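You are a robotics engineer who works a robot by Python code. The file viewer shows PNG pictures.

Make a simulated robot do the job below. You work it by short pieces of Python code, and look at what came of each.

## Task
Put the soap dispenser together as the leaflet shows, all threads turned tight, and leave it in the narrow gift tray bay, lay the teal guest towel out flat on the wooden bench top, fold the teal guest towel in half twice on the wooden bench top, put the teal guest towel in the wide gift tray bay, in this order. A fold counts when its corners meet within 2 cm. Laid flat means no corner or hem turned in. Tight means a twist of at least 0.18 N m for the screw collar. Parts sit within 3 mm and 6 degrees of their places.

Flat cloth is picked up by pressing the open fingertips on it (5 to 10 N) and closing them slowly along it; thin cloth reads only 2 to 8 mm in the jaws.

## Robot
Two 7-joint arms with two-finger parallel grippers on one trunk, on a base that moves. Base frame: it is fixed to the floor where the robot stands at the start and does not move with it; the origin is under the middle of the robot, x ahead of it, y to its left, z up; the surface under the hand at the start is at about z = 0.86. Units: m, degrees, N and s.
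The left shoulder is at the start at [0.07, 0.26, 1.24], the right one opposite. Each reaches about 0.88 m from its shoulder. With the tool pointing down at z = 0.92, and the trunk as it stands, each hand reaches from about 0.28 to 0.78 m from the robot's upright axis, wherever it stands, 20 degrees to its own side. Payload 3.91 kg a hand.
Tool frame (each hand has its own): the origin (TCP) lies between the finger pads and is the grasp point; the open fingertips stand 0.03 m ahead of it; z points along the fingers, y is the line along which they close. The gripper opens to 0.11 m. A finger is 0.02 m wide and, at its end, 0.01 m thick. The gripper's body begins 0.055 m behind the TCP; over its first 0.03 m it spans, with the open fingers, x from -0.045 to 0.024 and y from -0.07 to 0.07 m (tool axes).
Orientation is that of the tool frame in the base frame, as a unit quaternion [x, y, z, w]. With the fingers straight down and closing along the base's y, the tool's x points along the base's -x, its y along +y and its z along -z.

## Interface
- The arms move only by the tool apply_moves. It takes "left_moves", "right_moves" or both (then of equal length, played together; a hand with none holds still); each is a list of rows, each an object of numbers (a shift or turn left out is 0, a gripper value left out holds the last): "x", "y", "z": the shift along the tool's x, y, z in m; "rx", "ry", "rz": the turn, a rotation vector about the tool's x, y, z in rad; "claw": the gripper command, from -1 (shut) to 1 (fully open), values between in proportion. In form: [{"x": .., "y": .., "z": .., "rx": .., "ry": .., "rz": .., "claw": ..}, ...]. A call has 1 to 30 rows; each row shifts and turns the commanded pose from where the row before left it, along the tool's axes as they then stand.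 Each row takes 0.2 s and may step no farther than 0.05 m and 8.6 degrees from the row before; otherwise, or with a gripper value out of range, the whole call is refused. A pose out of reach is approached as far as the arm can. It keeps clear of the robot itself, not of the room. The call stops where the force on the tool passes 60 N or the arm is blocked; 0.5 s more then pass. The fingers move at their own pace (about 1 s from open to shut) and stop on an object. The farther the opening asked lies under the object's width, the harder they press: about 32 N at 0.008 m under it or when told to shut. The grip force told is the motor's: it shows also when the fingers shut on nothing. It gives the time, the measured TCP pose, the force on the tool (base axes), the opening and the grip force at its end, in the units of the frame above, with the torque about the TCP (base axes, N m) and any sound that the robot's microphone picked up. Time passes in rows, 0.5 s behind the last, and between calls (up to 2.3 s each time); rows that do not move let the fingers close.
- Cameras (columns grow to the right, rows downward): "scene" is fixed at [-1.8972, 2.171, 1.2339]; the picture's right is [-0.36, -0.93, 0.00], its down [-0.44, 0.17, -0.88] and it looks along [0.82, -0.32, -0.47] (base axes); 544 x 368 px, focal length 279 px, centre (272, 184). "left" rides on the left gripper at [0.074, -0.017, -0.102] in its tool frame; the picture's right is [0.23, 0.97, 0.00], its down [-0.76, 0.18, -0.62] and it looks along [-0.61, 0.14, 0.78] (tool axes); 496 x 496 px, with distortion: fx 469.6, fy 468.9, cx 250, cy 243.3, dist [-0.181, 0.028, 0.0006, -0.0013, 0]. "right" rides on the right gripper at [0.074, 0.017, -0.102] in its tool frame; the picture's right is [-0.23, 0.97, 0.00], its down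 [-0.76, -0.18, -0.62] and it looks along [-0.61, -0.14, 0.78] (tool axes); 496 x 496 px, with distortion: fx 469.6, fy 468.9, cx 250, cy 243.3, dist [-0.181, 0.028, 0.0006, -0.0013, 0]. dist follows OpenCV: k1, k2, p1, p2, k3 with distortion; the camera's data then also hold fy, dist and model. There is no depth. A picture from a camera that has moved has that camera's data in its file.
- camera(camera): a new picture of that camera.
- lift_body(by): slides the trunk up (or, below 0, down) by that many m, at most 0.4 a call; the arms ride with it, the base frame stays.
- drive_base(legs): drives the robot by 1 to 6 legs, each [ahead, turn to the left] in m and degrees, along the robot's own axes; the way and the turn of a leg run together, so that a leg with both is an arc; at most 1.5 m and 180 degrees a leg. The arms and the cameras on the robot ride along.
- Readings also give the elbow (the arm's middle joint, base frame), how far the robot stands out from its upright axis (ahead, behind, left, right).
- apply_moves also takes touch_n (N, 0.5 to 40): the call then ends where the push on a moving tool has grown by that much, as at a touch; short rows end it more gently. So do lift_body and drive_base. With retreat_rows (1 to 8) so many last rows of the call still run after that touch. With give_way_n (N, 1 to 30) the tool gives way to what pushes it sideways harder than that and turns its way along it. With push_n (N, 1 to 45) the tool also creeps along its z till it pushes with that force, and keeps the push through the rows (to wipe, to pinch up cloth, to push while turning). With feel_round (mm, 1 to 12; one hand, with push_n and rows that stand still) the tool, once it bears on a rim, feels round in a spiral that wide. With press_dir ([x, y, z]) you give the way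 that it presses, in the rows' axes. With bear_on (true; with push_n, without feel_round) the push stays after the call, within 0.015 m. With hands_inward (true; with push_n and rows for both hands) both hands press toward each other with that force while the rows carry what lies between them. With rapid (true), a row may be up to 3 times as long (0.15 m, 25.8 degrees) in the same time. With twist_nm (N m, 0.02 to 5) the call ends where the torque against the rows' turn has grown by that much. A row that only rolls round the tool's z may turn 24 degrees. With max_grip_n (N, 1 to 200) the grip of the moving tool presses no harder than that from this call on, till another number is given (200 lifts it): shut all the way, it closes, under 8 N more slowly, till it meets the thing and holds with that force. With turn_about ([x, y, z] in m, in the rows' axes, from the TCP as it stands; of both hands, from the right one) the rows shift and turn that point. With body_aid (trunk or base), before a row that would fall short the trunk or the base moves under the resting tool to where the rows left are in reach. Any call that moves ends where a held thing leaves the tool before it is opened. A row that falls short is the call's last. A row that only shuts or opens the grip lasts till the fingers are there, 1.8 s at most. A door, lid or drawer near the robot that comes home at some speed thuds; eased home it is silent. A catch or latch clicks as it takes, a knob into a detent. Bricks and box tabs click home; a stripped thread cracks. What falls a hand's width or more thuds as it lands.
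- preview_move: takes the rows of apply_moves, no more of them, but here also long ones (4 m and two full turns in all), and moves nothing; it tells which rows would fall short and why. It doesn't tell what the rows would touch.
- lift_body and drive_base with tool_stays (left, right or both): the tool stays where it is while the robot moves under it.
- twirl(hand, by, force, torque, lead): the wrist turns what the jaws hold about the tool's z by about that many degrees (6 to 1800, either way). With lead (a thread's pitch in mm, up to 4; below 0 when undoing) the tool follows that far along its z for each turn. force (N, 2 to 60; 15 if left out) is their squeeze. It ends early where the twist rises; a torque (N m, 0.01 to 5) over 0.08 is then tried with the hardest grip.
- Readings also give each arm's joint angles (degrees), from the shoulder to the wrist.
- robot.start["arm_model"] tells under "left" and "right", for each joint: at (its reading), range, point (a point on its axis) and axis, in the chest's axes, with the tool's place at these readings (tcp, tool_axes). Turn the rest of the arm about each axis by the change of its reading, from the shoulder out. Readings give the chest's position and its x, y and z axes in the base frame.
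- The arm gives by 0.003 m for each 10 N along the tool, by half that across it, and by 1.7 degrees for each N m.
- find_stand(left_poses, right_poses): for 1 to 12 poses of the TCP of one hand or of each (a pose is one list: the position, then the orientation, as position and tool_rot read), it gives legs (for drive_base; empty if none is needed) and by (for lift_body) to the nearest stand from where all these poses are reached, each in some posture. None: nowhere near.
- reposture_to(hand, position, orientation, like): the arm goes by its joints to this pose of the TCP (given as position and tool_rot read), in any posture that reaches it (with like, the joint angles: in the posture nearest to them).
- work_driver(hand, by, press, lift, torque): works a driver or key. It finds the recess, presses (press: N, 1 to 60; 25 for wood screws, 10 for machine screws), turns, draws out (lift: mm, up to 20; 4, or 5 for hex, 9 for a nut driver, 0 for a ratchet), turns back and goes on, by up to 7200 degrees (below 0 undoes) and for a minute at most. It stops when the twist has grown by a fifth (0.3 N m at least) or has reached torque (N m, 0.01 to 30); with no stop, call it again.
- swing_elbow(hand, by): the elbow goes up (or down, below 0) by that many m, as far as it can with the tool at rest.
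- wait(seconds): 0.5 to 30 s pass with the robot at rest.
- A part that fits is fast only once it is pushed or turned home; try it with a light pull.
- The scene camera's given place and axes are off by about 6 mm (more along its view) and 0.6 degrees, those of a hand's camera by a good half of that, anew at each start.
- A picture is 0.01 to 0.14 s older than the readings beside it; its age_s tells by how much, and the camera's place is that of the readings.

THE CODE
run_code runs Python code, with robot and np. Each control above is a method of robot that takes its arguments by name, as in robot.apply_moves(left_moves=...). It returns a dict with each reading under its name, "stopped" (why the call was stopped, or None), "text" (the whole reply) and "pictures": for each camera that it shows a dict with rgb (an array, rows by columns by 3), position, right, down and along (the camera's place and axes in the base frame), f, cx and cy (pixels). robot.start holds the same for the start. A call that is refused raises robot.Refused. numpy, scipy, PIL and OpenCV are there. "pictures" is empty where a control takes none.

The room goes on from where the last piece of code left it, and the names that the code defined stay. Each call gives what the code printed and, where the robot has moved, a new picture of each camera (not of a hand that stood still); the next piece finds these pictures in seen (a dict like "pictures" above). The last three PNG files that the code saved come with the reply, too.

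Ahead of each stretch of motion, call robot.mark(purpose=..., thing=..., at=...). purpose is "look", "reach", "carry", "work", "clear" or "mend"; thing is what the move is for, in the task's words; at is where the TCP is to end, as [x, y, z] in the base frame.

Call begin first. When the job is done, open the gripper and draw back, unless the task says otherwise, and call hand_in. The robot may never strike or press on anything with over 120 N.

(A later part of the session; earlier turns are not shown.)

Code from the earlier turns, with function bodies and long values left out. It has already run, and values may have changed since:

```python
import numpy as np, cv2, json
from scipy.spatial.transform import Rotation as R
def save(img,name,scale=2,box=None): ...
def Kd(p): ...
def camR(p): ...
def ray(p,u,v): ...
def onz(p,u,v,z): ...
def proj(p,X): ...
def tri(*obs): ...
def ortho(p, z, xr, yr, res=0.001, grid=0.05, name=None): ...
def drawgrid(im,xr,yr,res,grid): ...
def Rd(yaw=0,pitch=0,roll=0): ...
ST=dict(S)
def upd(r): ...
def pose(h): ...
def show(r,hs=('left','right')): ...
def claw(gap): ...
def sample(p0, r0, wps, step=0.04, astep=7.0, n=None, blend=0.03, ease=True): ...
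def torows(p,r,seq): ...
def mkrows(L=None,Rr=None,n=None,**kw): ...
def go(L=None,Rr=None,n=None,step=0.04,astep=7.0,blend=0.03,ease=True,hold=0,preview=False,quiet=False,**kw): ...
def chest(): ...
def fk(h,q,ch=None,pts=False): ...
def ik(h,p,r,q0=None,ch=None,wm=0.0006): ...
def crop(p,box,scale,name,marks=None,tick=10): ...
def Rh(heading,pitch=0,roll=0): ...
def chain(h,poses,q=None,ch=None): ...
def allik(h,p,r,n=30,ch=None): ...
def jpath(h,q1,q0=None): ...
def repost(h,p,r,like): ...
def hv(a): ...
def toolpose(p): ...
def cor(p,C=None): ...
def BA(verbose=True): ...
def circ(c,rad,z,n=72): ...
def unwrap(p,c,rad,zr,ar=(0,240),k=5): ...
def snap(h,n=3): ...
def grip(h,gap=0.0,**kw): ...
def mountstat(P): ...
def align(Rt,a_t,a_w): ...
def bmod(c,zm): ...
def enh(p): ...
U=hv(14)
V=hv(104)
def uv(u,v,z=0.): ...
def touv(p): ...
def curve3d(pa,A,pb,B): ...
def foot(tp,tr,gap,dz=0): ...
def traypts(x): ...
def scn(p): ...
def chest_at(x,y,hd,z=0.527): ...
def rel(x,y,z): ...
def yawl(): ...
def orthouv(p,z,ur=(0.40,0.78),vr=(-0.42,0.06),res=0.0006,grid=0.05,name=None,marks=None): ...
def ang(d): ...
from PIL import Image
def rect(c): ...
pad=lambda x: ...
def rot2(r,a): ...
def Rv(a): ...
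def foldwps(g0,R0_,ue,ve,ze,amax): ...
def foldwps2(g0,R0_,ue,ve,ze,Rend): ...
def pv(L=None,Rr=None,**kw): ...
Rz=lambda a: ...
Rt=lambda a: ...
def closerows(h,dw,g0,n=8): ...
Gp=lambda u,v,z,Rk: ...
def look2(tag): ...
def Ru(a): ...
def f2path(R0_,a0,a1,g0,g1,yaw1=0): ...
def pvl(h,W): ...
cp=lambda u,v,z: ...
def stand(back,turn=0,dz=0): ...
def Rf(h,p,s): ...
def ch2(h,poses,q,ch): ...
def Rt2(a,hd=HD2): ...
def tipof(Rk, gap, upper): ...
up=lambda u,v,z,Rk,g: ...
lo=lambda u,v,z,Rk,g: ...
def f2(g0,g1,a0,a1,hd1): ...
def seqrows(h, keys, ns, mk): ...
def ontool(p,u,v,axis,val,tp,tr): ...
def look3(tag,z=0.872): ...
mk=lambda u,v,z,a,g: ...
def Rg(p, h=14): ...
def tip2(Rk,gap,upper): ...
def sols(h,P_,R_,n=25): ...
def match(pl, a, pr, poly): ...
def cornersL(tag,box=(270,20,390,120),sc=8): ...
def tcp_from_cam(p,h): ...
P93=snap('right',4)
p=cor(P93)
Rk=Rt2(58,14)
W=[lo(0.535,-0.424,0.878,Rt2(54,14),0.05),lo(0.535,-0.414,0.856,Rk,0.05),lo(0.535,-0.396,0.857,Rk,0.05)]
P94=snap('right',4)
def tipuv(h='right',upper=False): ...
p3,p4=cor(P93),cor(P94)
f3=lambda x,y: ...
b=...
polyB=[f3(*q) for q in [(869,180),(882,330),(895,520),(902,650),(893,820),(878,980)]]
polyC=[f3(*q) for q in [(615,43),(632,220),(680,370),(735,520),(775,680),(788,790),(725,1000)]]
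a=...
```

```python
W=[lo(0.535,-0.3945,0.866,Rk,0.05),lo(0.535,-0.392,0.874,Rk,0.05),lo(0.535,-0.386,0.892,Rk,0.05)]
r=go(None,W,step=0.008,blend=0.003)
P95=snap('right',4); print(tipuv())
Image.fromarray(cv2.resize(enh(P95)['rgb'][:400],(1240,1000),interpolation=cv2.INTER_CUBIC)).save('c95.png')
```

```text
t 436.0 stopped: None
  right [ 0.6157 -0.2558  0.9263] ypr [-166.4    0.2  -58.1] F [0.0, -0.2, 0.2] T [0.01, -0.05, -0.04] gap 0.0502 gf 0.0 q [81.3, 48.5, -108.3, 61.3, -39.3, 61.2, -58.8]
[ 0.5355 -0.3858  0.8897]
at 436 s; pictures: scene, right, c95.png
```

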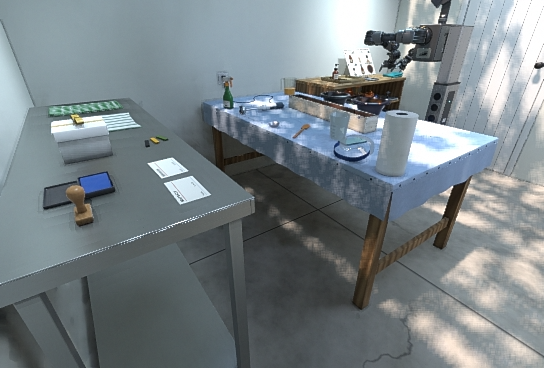

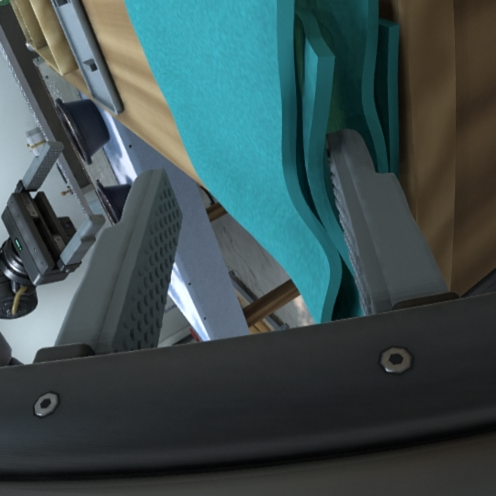

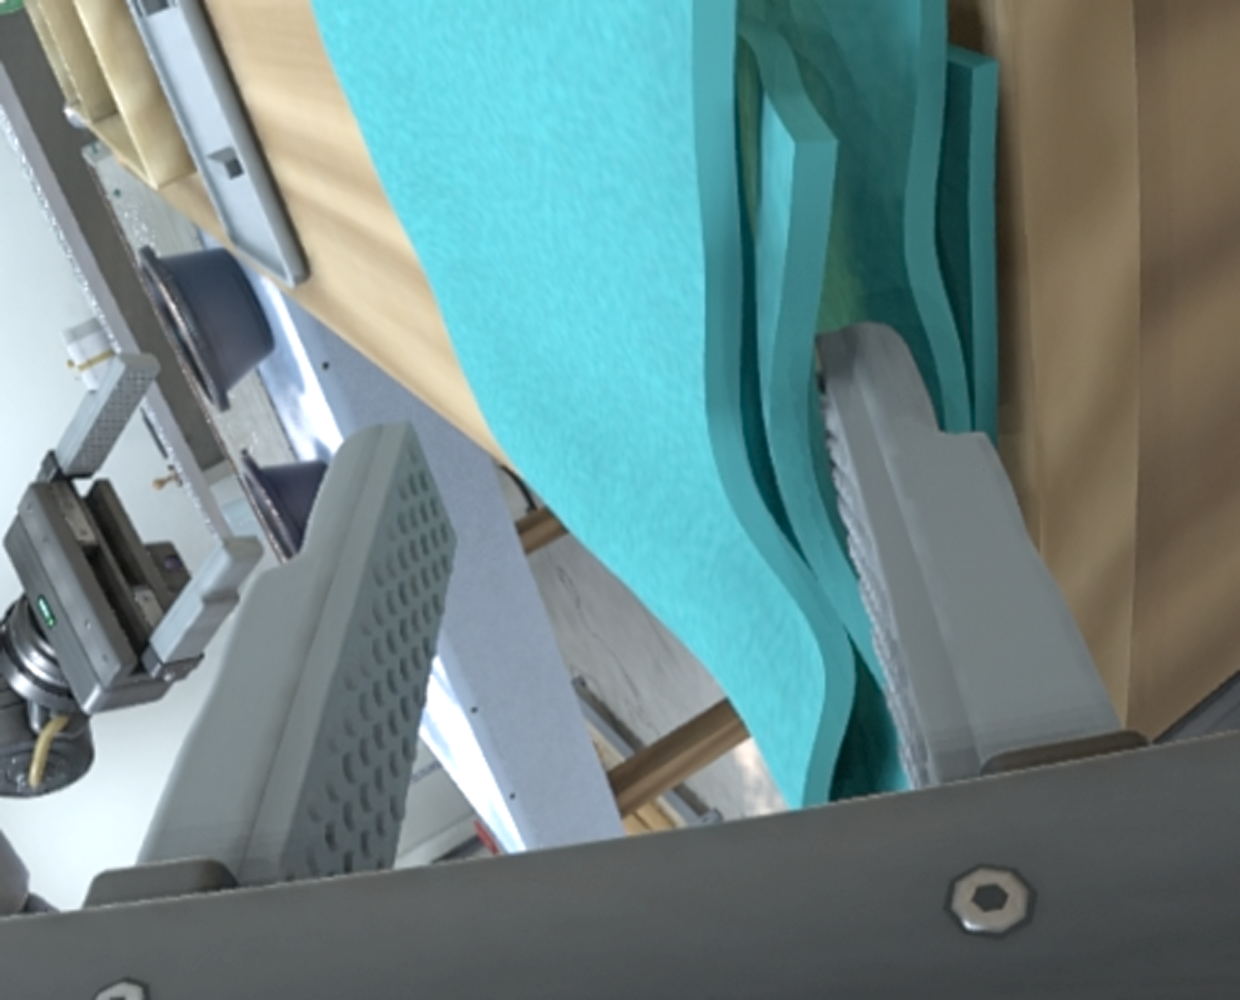

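```python
W=[lo(0.535,-0.368,0.883,Rk,0.05)]
r=go(None,W,n=3,ease=False)
P96=snap('right',4); print(tipuv())
Image.fromarray(cv2.resize(enh(P96)['rgb'][:400],(1240,1000),interpolation=cv2.INTER_CUBIC)).save('c96.png')
```

```text
t 437.1 stopped: None
  right [ 0.6106 -0.2378  0.9209] ypr [-165.8    0.   -57.9] F [-1.1, -0.4, -0.2] T [-0.02, -0.01, 0.01] gap 0.0502 gf 0.0 q [80.2, 48.0, -106.4, 63.8, -38.7, 58.2, -57.8]
[ 0.5349 -0.3672  0.8842]
at 437 s; pictures: scene, right, c96.png
```

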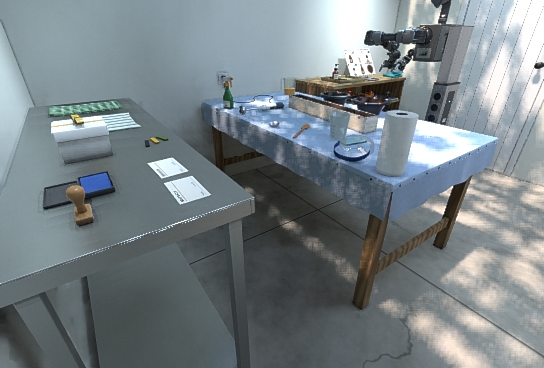

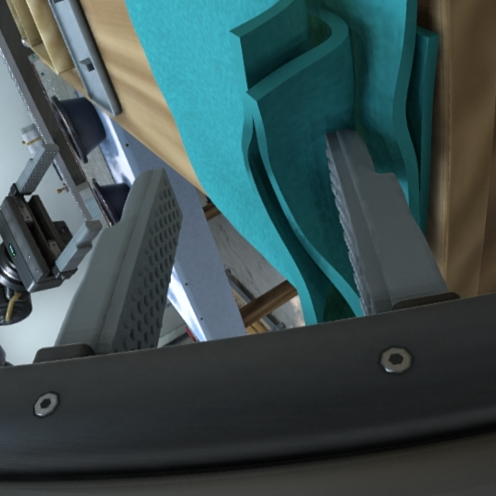

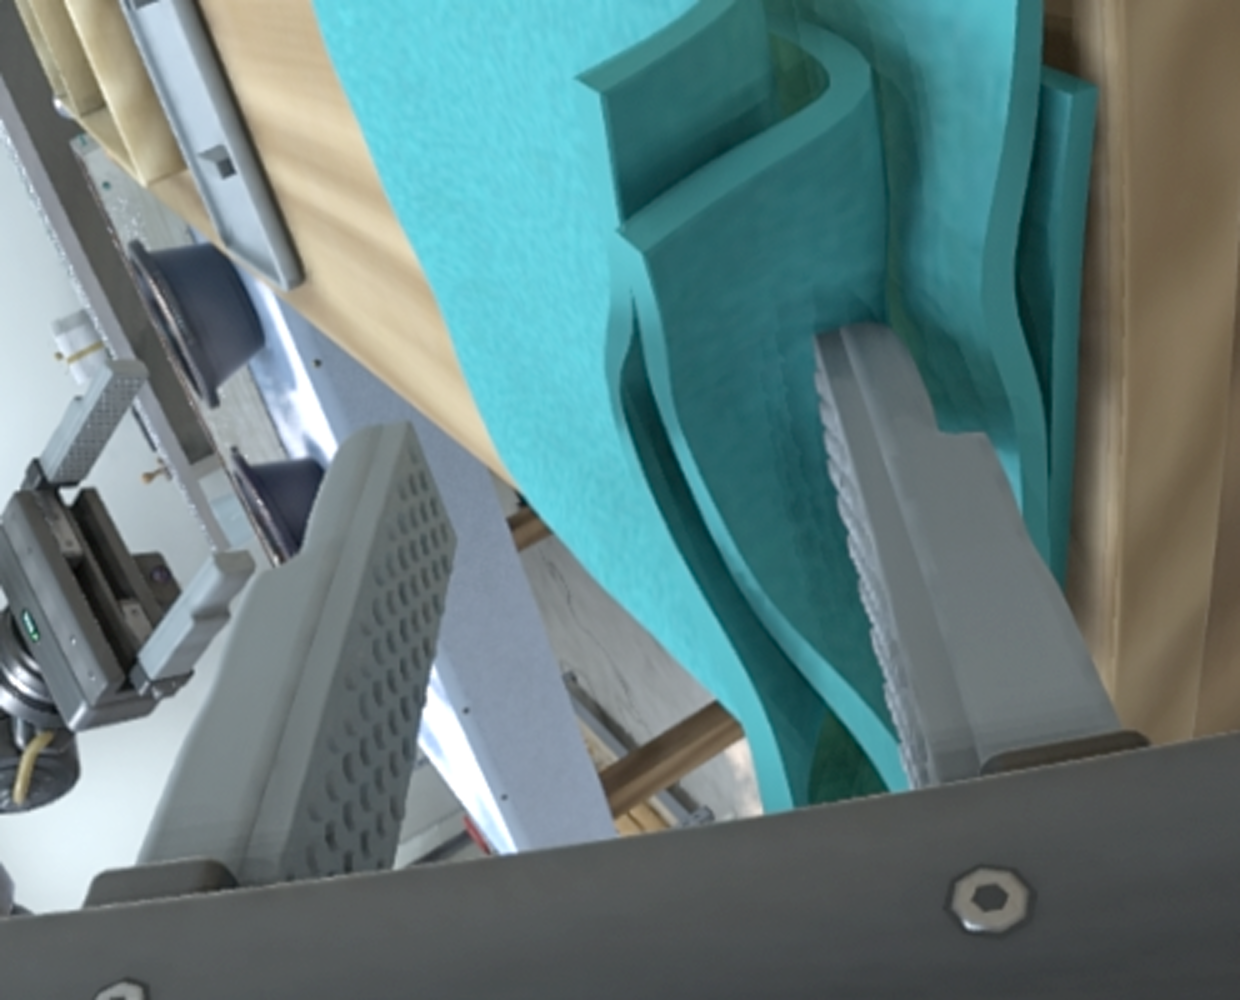

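```python
p=cor(P96)
def onu(p,x,y,u):
    r_=ray(p,x,y); o=np.array(p['position']); return touv(o+r_*(u-o@U)/(r_@U))
print('B corner',onu(p,251,94,0.572),'C corner',onu(p,236,32,0.587),'B mid',onu(p,275,190,0.535),'bend',onu(p,347,28,0.572))
mk=lambda u,v,z,a,g: lo(u,v,z,Rt2(a,14),g)
rows,seq=seqrows('right',[(0.535,-0.368,0.884,58,0.05),(0.535,-0.367,0.884,12,0.05),(0.535,-0.367,0.885,12,0.006)],[6,5],mk)
print(robot.preview_move(right_moves=rows)['text'][:80])
robot.mark(purpose='reach',thing='teal guest towel',at=list(map(float,seq[-1][0])))
r=upd(robot.apply_moves(right_moves=rows+[dict(claw=-1.0)],max_grip_n=15)); show(r,['right']); print(tipuv())
P97=snap('right',3)
Image.fromarray(cv2.resize(enh(P97)['rgb'][:400],(1240,1000),interpolation=cv2.INTER_CUBIC)).save('c97.png')
```

```text
B corner [ 0.572  -0.3824  0.9154] C corner [ 0.587  -0.3863  0.9173] B mid [ 0.535  -0.3667  0.9069] bend [ 0.572  -0.3654  0.8715]
every row is in reach
t 441.6 stopped: None
  right [ 0.6066 -0.2308  0.9128] ypr [-1.663e+02 -1.000e-01 -1.200e+01] F [0.5, 0.2, -0.4] T [-0.02, -0.01, 0.0] gap 0.0058 gf 17.5 q [95.5, 38.8, -116.1, 81.2, -59.9, 16.3, -46.1]
[ 0.5328 -0.3675  0.8838]
at 442 s; pictures: scene, right, c97.png
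```

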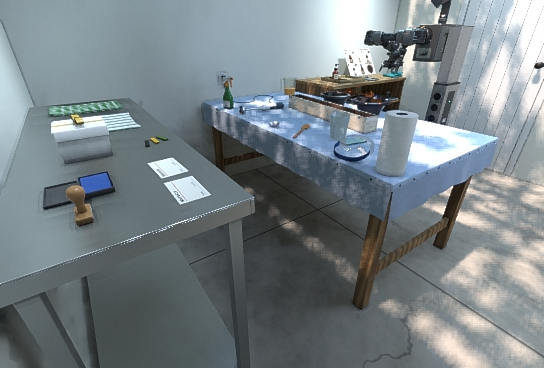

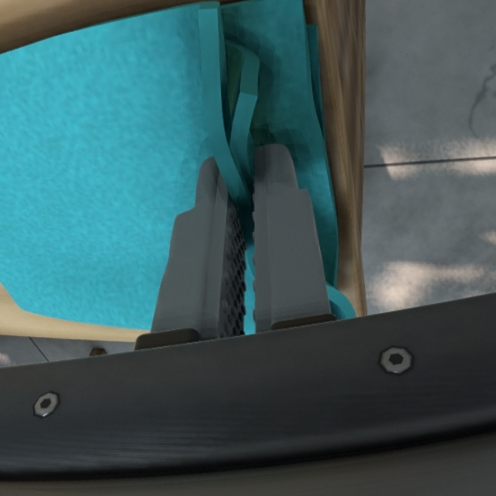

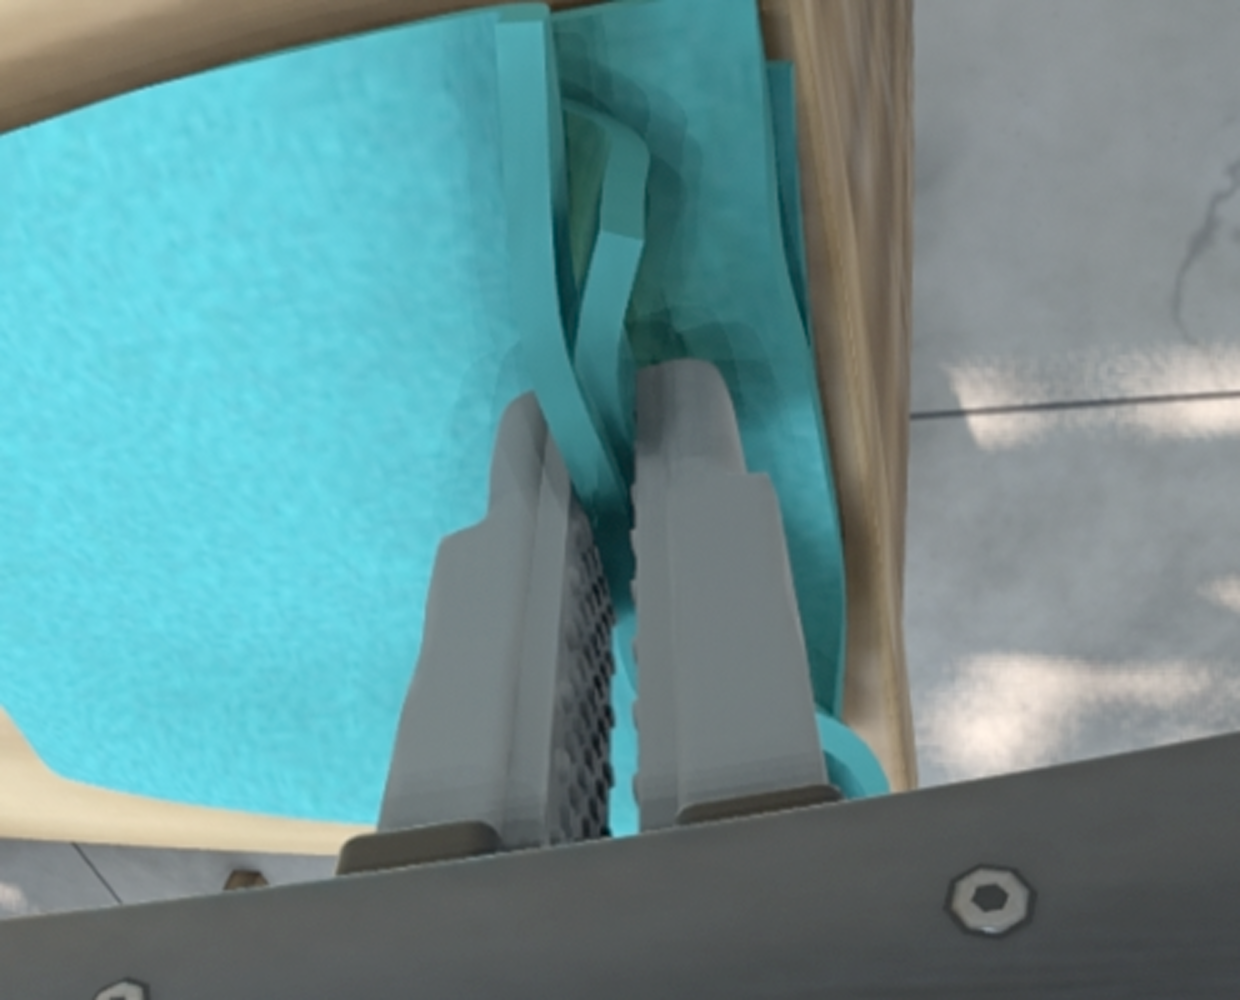

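```python
def arc(v0,z0,v1,z1,H,a0,a1,u0,u1,N,hd0=14,hd1=14):
    w=np.ones(N); w[0]=.55; w[-1]=.45; S=np.cumsum(w)/w.sum(); out=[]
    for s in S:
        th=np.pi*s; c=(1-np.cos(th))/2
        v=v0+(v1-v0)*c; z=z0+(z1-z0)*c+H*np.sin(th); Rk=Rt2(a0+(a1-a0)*s,hd0+(hd1-hd0)*c)
        out.append((uv(u0+(u1-u0)*c,v,z)-Rk.apply([0,0,0.029]),Rk,None))
    return out
p,rr=pose('right'); t0=touv(p+rr.apply([0,0,0.029])); print(t0)
seq=arc(t0[1],t0[2],-0.068,0.892,0.100,12,-27,0.534,0.534,18)
rows=torows(p,rr,seq); print(robot.preview_move(right_moves=rows)['text'][:200])
robot.mark(purpose='mend',thing='teal guest towel',at=list(map(float,seq[-1][0])))
r=upd(robot.apply_moves(right_moves=rows)); show(r,['right'])
P98={h:snap(h,3) for h in ('left','right')}
Image.fromarray(np.hstack([P98[h]['rgb'][:380] for h in ['left','right']])).resize((1984,760),Image.LANCZOS).save('p98.png')
```

```text
[ 0.5328 -0.3647  0.8844]
right hand would fall short: row 16, 17 (row 16: joint 2, 5 at its end (1 is at the shoulder); short by 0.02 m and 2.0 degrees; no clear posture reaches the last pose from here; it does with the base 
t 445.3 stopped: None
  right [0.5345 0.0579 0.9613] ypr [-165.7   -0.2   21.3] F [-0.7, -0.7, -0.2] T [0.05, 0.01, -0.03] gap 0.0058 gf 17.4 q [99.4, -23.4, -131.5, 47.7, -82.7, 28.2, -25.9]
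at 445 s; pictures: scene, right, p98.png
```

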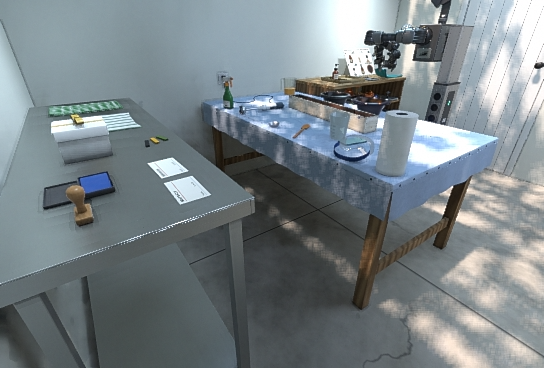

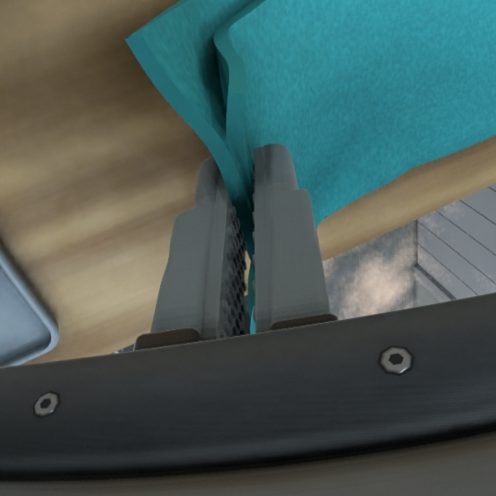

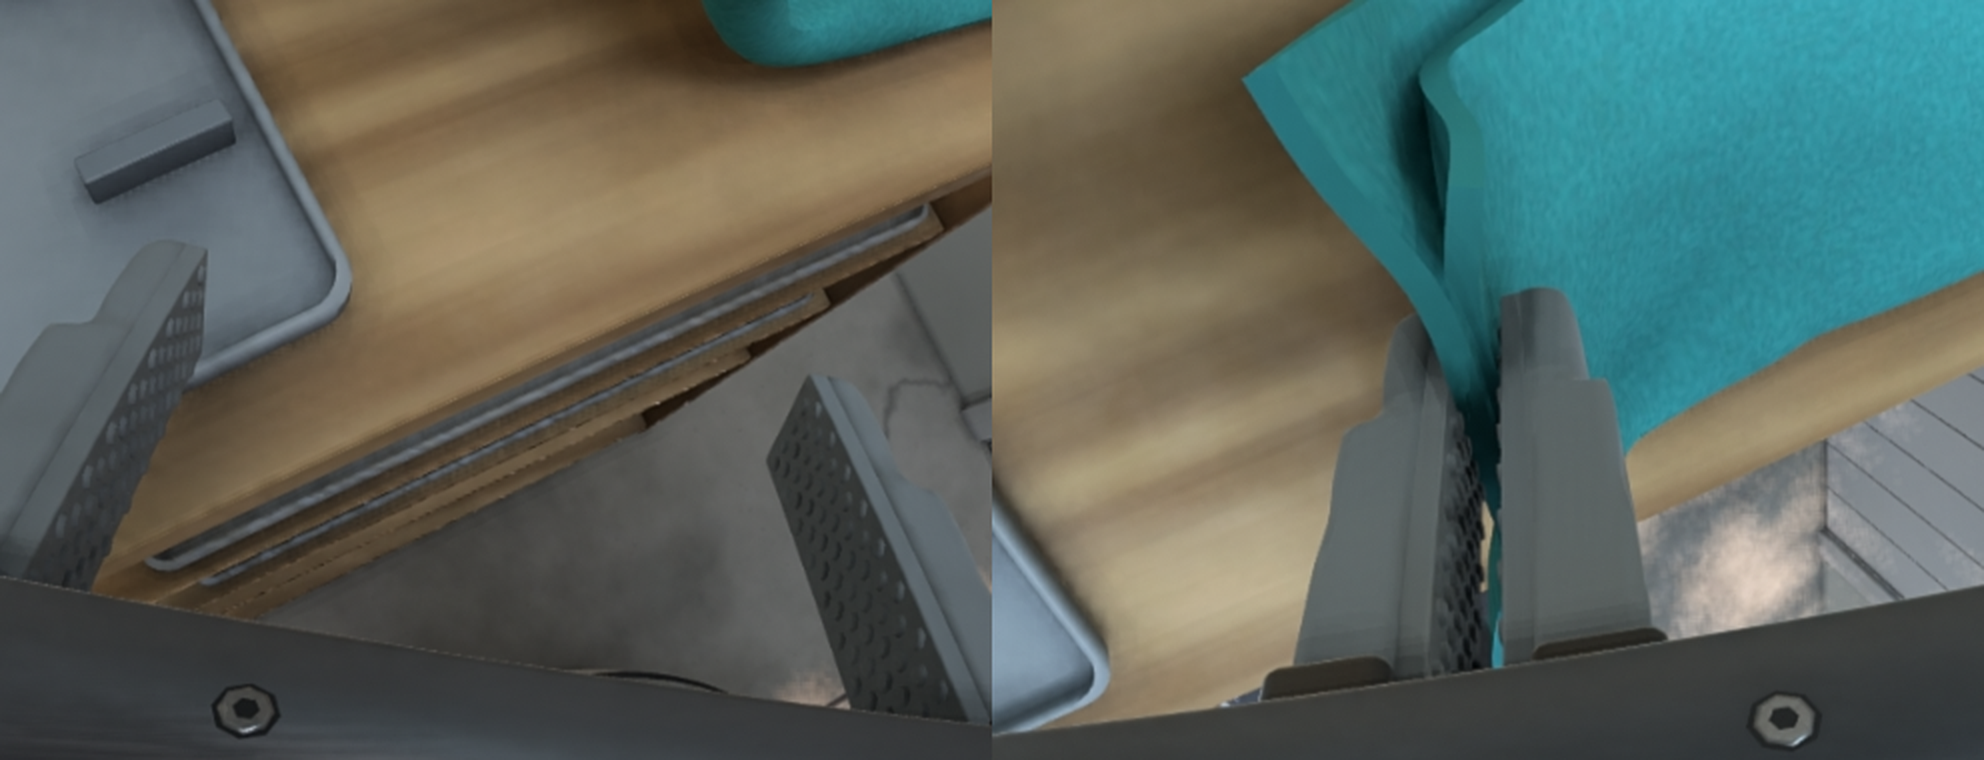

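```python
print(r['text'][:900])
p,rr=pose('right'); print(touv(p+rr.apply([0,0,0.029])))
tp=lambda u,v,z,a,hd=14,g=None:(uv(u,v,z)-Rt2(a,hd).apply([0,0,0.029]),Rt2(a,hd),g)
for a in (-20,-15,-10,-5,0):
    W=[tp(0.534,-0.068,0.915,(a-21)/2),tp(0.534,-0.062,0.892,a)]
    print(a,ik('right',*W[-1][:2]),pv(None,W,step=0.015,astep=4)[:150])
```

```text
clock: 445.3
left_position: [0.3667, 0.1207, 0.9644]
left_tool_rot: [0.896, -0.176, 0.401, 0.078]
left_ft_force: [0.4, 0.8, -0.1]
left_torque: [0.01, 0.01, 0.0]
left_finger_gap: 0.0996
left_gripper_force: 0.0
left_joint angles: [90.0, 21.1, -112.3, 140.7, -62.0, -64.4, -17.4]
left_elbow: [0.305, 0.4101, 1.2284]
right_position: [0.5345, 0.0579, 0.9613]
right_tool_rot: [0.975, 0.122, 0.025, 0.183]
right_ft_force: [-0.7, -0.7, -0.2]
right_torque: [0.05, 0.01, -0.03]
right_finger_gap: 0.0058
right_gripper_force: 17.4
right_joint angles: [99.4, -23.4, -131.5, 47.7, -82.7, 28.2, -25.9]
right_elbow: [0.382, -0.0443, 1.277]
right hand out of reach, approached as far as the arm can: row 16 (row 16: joint 2, 5 at its end (1 is at the shoulder); short by 0.018 m and 2.0 degrees)
right joints allow a turn about the tool's z of: [190.0, -150.0]
trunk travel left (down, up): [-0.752, 0.188]
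robot x, y
[ 0.5328 -0.0837  0.9343]
-20 (array([  92.,  -23., -124.,   42.,  -84.,   18.,  -28.]), 0.005, 2.0) right hand would fall short: row 2, 3 (row 2: joint 2, 5 at its end (1 is at the shoulder); short by 0.013 m and 0.0 degrees; the last pose is in reac
-15 (array([  97.,  -22., -134.,   50.,  -72.,   29.,  -19.]), 0.0, 0.0) every row is in reach
-10 (array([  97.,  -16., -128.,   56.,  -70.,   24.,  -18.]), 0.0, 0.0) every row is in reach
-5 (array([  97.,  -11., -123.,   62.,  -67.,   21.,  -17.]), 0.0, 0.0) every row is in reach
0 (array([  97.,   -6., -119.,   66.,  -65.,   18.,  -16.]), 0.0, 0.0) every row is in reach
at 445 s; pictures: scene
```

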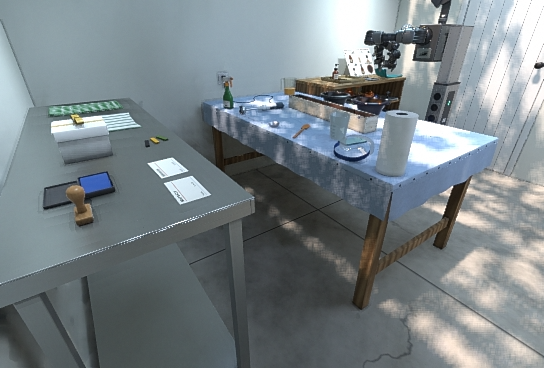

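```python
W=[tp(0.534,-0.070,0.917,-15,8),tp(0.534,-0.063,0.894,-12,4)]
t=pv(None,W,step=0.015,astep=4); print(t[:100])
if 'every row' in t:
    r=go(None,W,step=0.015,astep=4,blend=0.01)
P99={h:snap(h,3) for h in ('left','right')}
Image.fromarray(np.hstack([P99[h]['rgb'][:380] for h in ['left','right']])).resize((1984,760),Image.LANCZOS).save('p99.png')
```

```text
every row is in reach
t 446.7 stopped: None
  right [0.5321 0.0757 0.9201] ypr [-176.1   -0.2   12.3] F [0.4, 0.3, 0.5] T [-0.05, 0.0, 0.03] gap 0.0058 gf 16.8 q [94.7, -19.9, -127.3, 46.5, -76.1, 26.4, -15.0]
at 447 s; pictures: scene, right, p99.png
```

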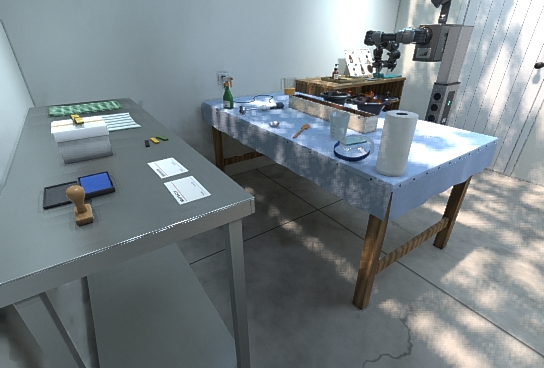

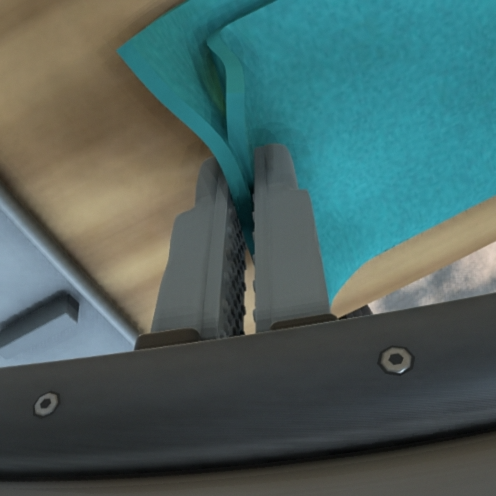

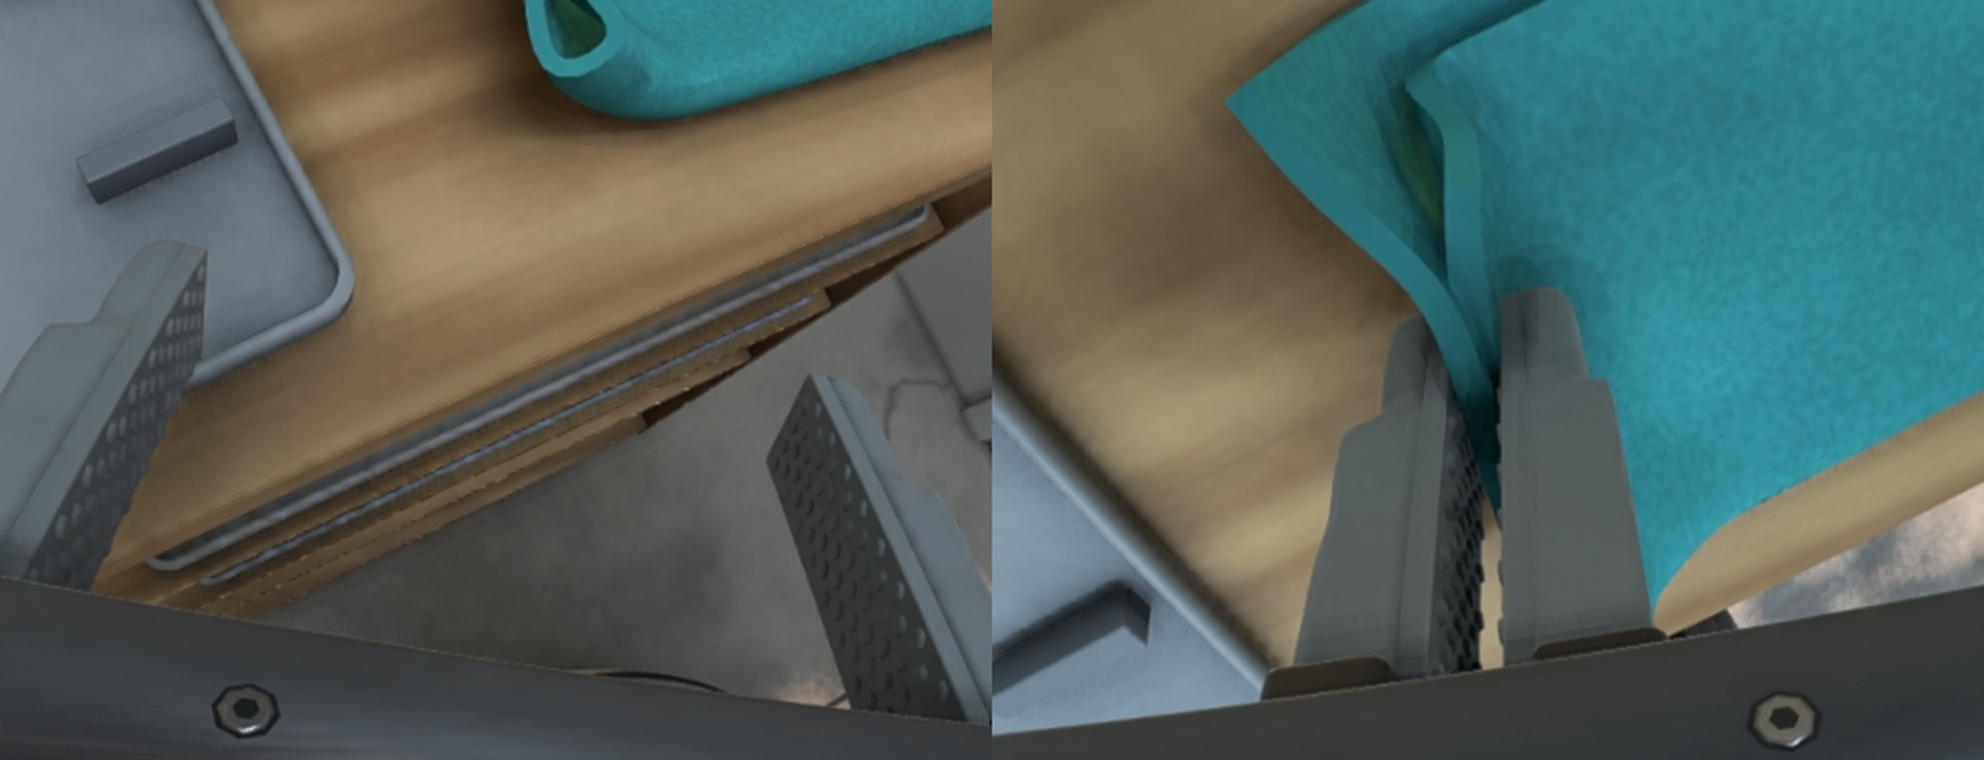

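```python
mk=lambda u,v,z,a,hd,g: tp(u,v,z,a,hd,g)
rows,seq=seqrows('right',[(0.534,-0.063,0.893,-12,4,0.006),(0.534,-0.048,0.903,-4,8,0.07),(0.536,-0.048,0.925,0,12,0.08),(0.572,-0.085,0.955,6,14,0.08)],[4,2,3],mk)
t=robot.preview_move(right_moves=rows)['text']; print(t[:100])
if 'every row' in t:
    robot.mark(purpose='clear',thing='teal guest towel',at=list(map(float,seq[-1][0])))
    r=upd(robot.apply_moves(right_moves=rows)); show(r,['right'])
P100={h:snap(h,4) for h in ('left','right')}
Image.fromarray(np.hstack([P100[h]['rgb'][:380] for h in ['left','right']])).resize((1984,760),Image.LANCZOS).save('p100.png')
orthouv(cor(P100['right']),0.868,ur=(0.40,0.64),vr=(-0.24,0.04),res=0.0003,grid=0.02,name='o100.png');
```

```text
every row is in reach
t 449.0 stopped: None
  right [0.5794 0.0529 0.986 ] ypr [-166.1   -0.2   -6. ] F [0.7, -0.5, -0.7] T [0.01, -0.02, -0.01] gap 0.0797 gf 0.1 q [101.4, -1.1, -115.9, 61.6, -66.0, 24.8, -24.7]
at 449 s; pictures: scene, right, p100.png, o100.png
```

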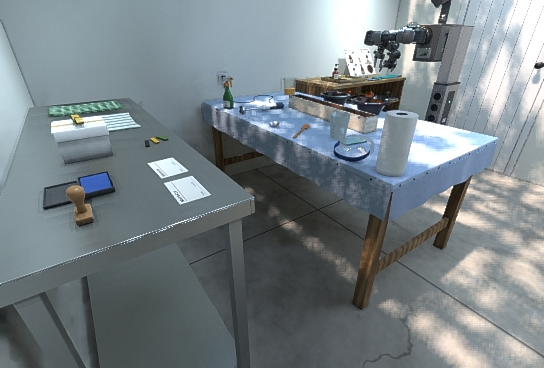

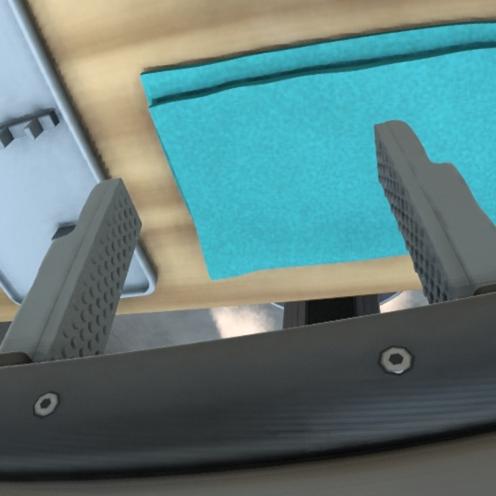

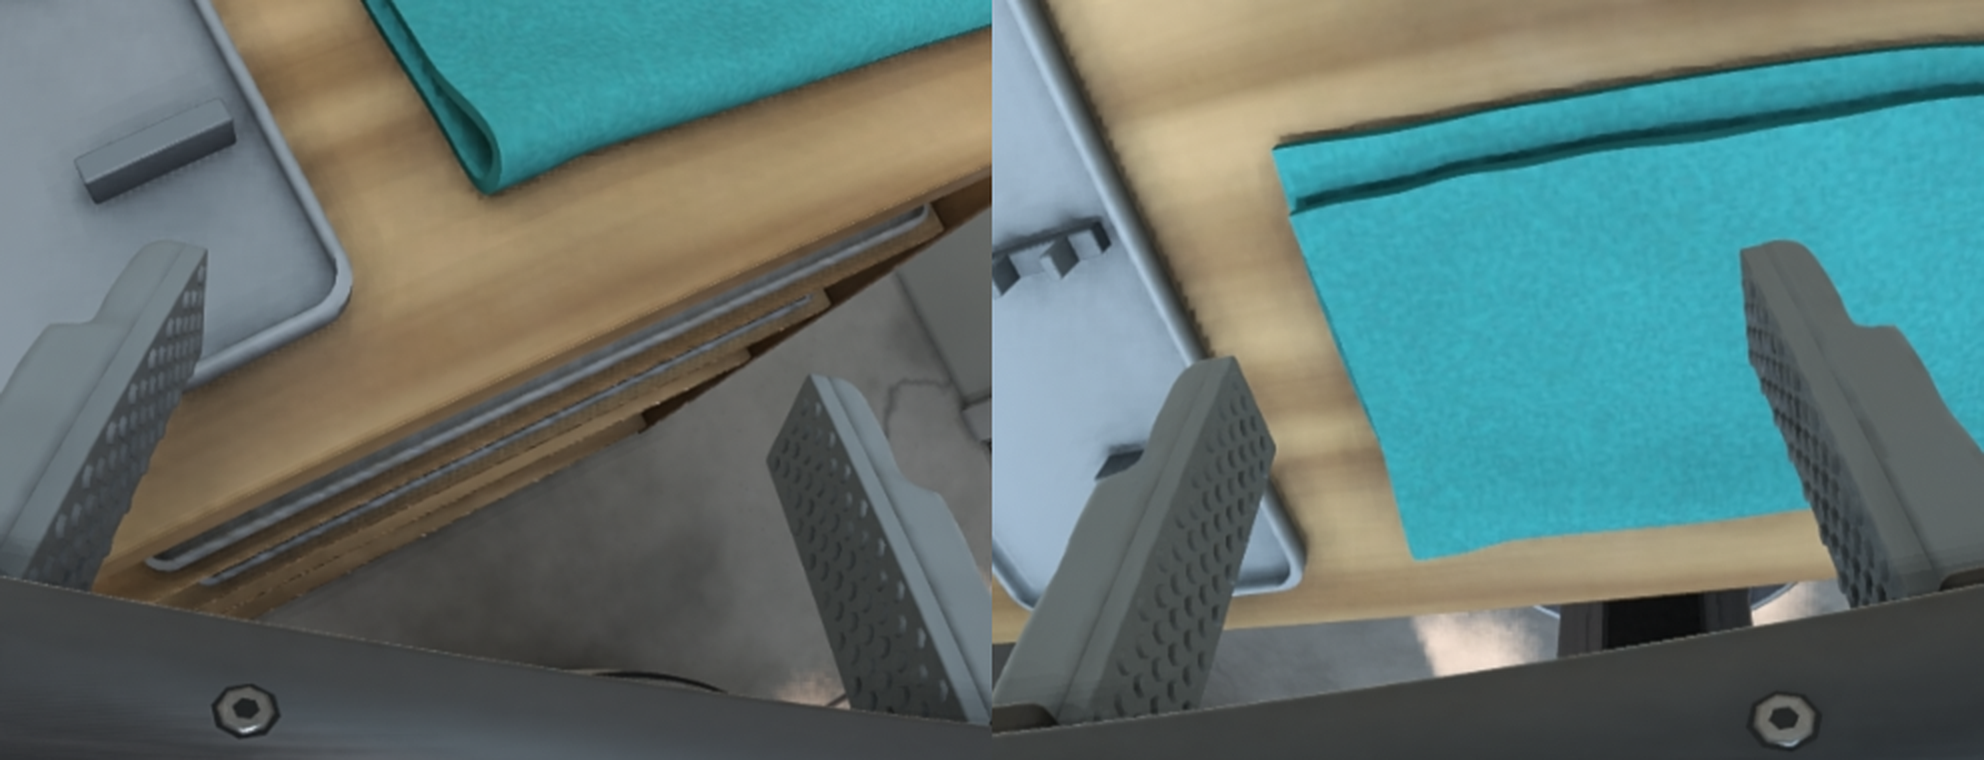

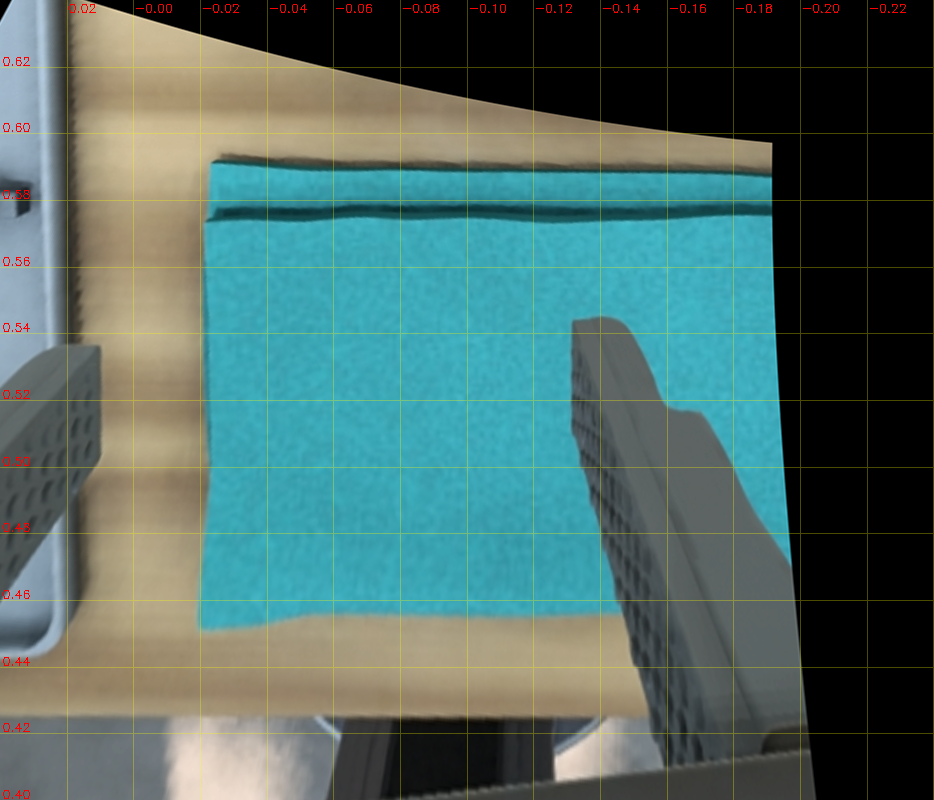

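```python
W=[tp(0.572,-0.335,0.955,6,14,0.08)]
t=pv(None,W); print(t[:60])
robot.mark(purpose='reach',thing='teal guest towel',at=list(map(float,W[-1][0])))
r=go(None,W)
P101=snap('right',4)
a=orthouv(cor(P100['right']),0.867,ur=(0.42,0.62),vr=(-0.17,0.0),res=0.00025,grid=0.02)
b=orthouv(cor(P101),0.867,ur=(0.42,0.62),vr=(-0.43,-0.17),res=0.00025,grid=0.02)
Image.fromarray(np.hstack([a,b])).save('o101.png')
```

```text
every row is in reach
t 451.0 stopped: None
  right [ 0.6337 -0.1917  0.9838] ypr [-166.1   -0.2   -6. ] F [-0.2, -0.1, 0.0] T [0.03, -0.01, 0.04] gap 0.0797 gf 0.0 q [105.1, 28.3, -121.8, 75.7, -64.5, 22.7, -42.0]
at 451 s; pictures: scene, right, o101.png
```

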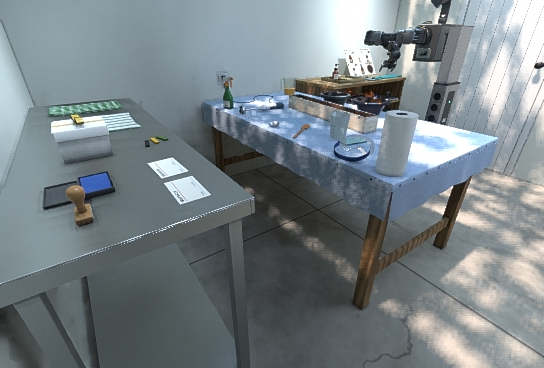

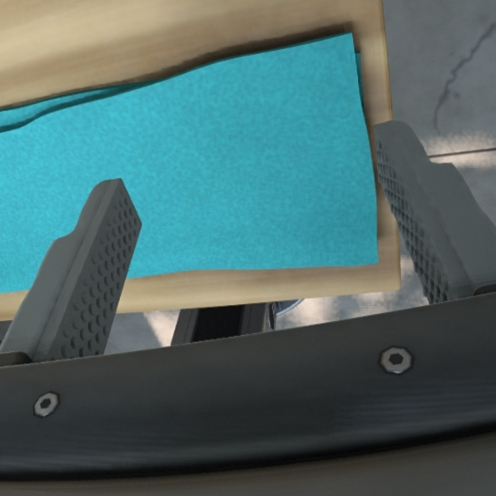

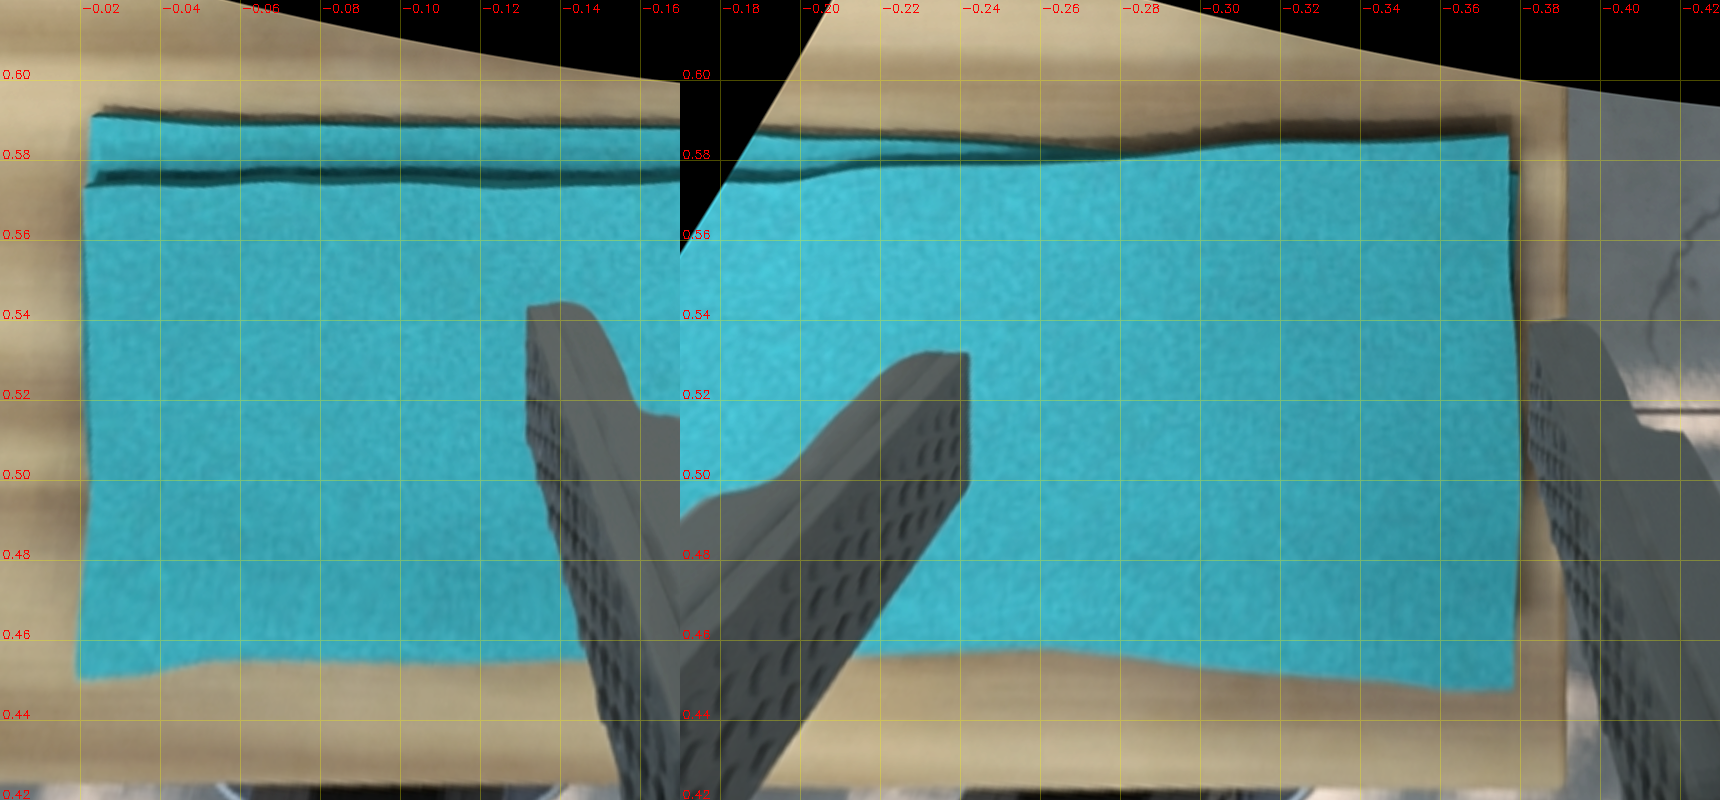

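```python
def Rq(a,hd=-76):  # jaws along u; a>0: far fingertip lower
    return R.from_rotvec(V*np.radians(a))*Rh(hd,0)
def padq(Rk,g,far):
    y=Rk.apply([0,1,0]); s=np.sign(y@U)*(1 if far else -1); return Rk.apply([0,s*g/2,0.029])
nearp=lambda u,v,z,Rk,g:(uv(u,v,z)-padq(Rk,g,False),Rk,g)
Rk=Rq(3.2); print(touv(padq(Rk,0.045,True)),touv(padq(Rk,0.045,False)))
W=[(uv(0.52,-0.035,0.955),Rh(-62,12),0.045),nearp(0.536,-0.047,0.905,Rk,0.045),nearp(0.536,-0.047,0.881,Rk,0.045)]
print(ik('left',*W[-1][:2])); t=pv(W,None); print(t[:200])
if 'every row' in t:
    robot.mark(purpose='mend',thing='teal guest towel',at=list(map(float,nearp(0.536,-0.047,0.869,Rk,0.045)[0])))
    r=go(W,None,step=0.03,blend=0.012)
    P102=snap('left',4)
    a=orthouv(cor(P102),0.868,ur=(0.48,0.62),vr=(-0.12,0.02),res=0.000175,grid=0.02)
    Image.fromarray(np.hstack([a[:800],cv2.resize(P102['rgb'][:400],(992,800),interpolation=cv2.INTER_CUBIC)])).save('o102.png')
```

```text
[ 0.0208 -0.     -0.0302] [-0.0241  0.     -0.0277]
(array([  95.,  -13., -128.,   49.,  -62.,   31., -111.]), 0.0, 0.0)
every row is in reach
t 453.9 stopped: None
  left [0.5532 0.0913 0.9087] ypr [104.1   0.2   3.2] F [-0.9, 0.0, 0.6] T [-0.01, -0.03, 0.0] gap 0.0453 gf 0.2 q [91.8, -12.9, -120.9, 45.1, -69.8, 25.7, -117.7]
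at 454 s; pictures: scene, left, o102.png
```

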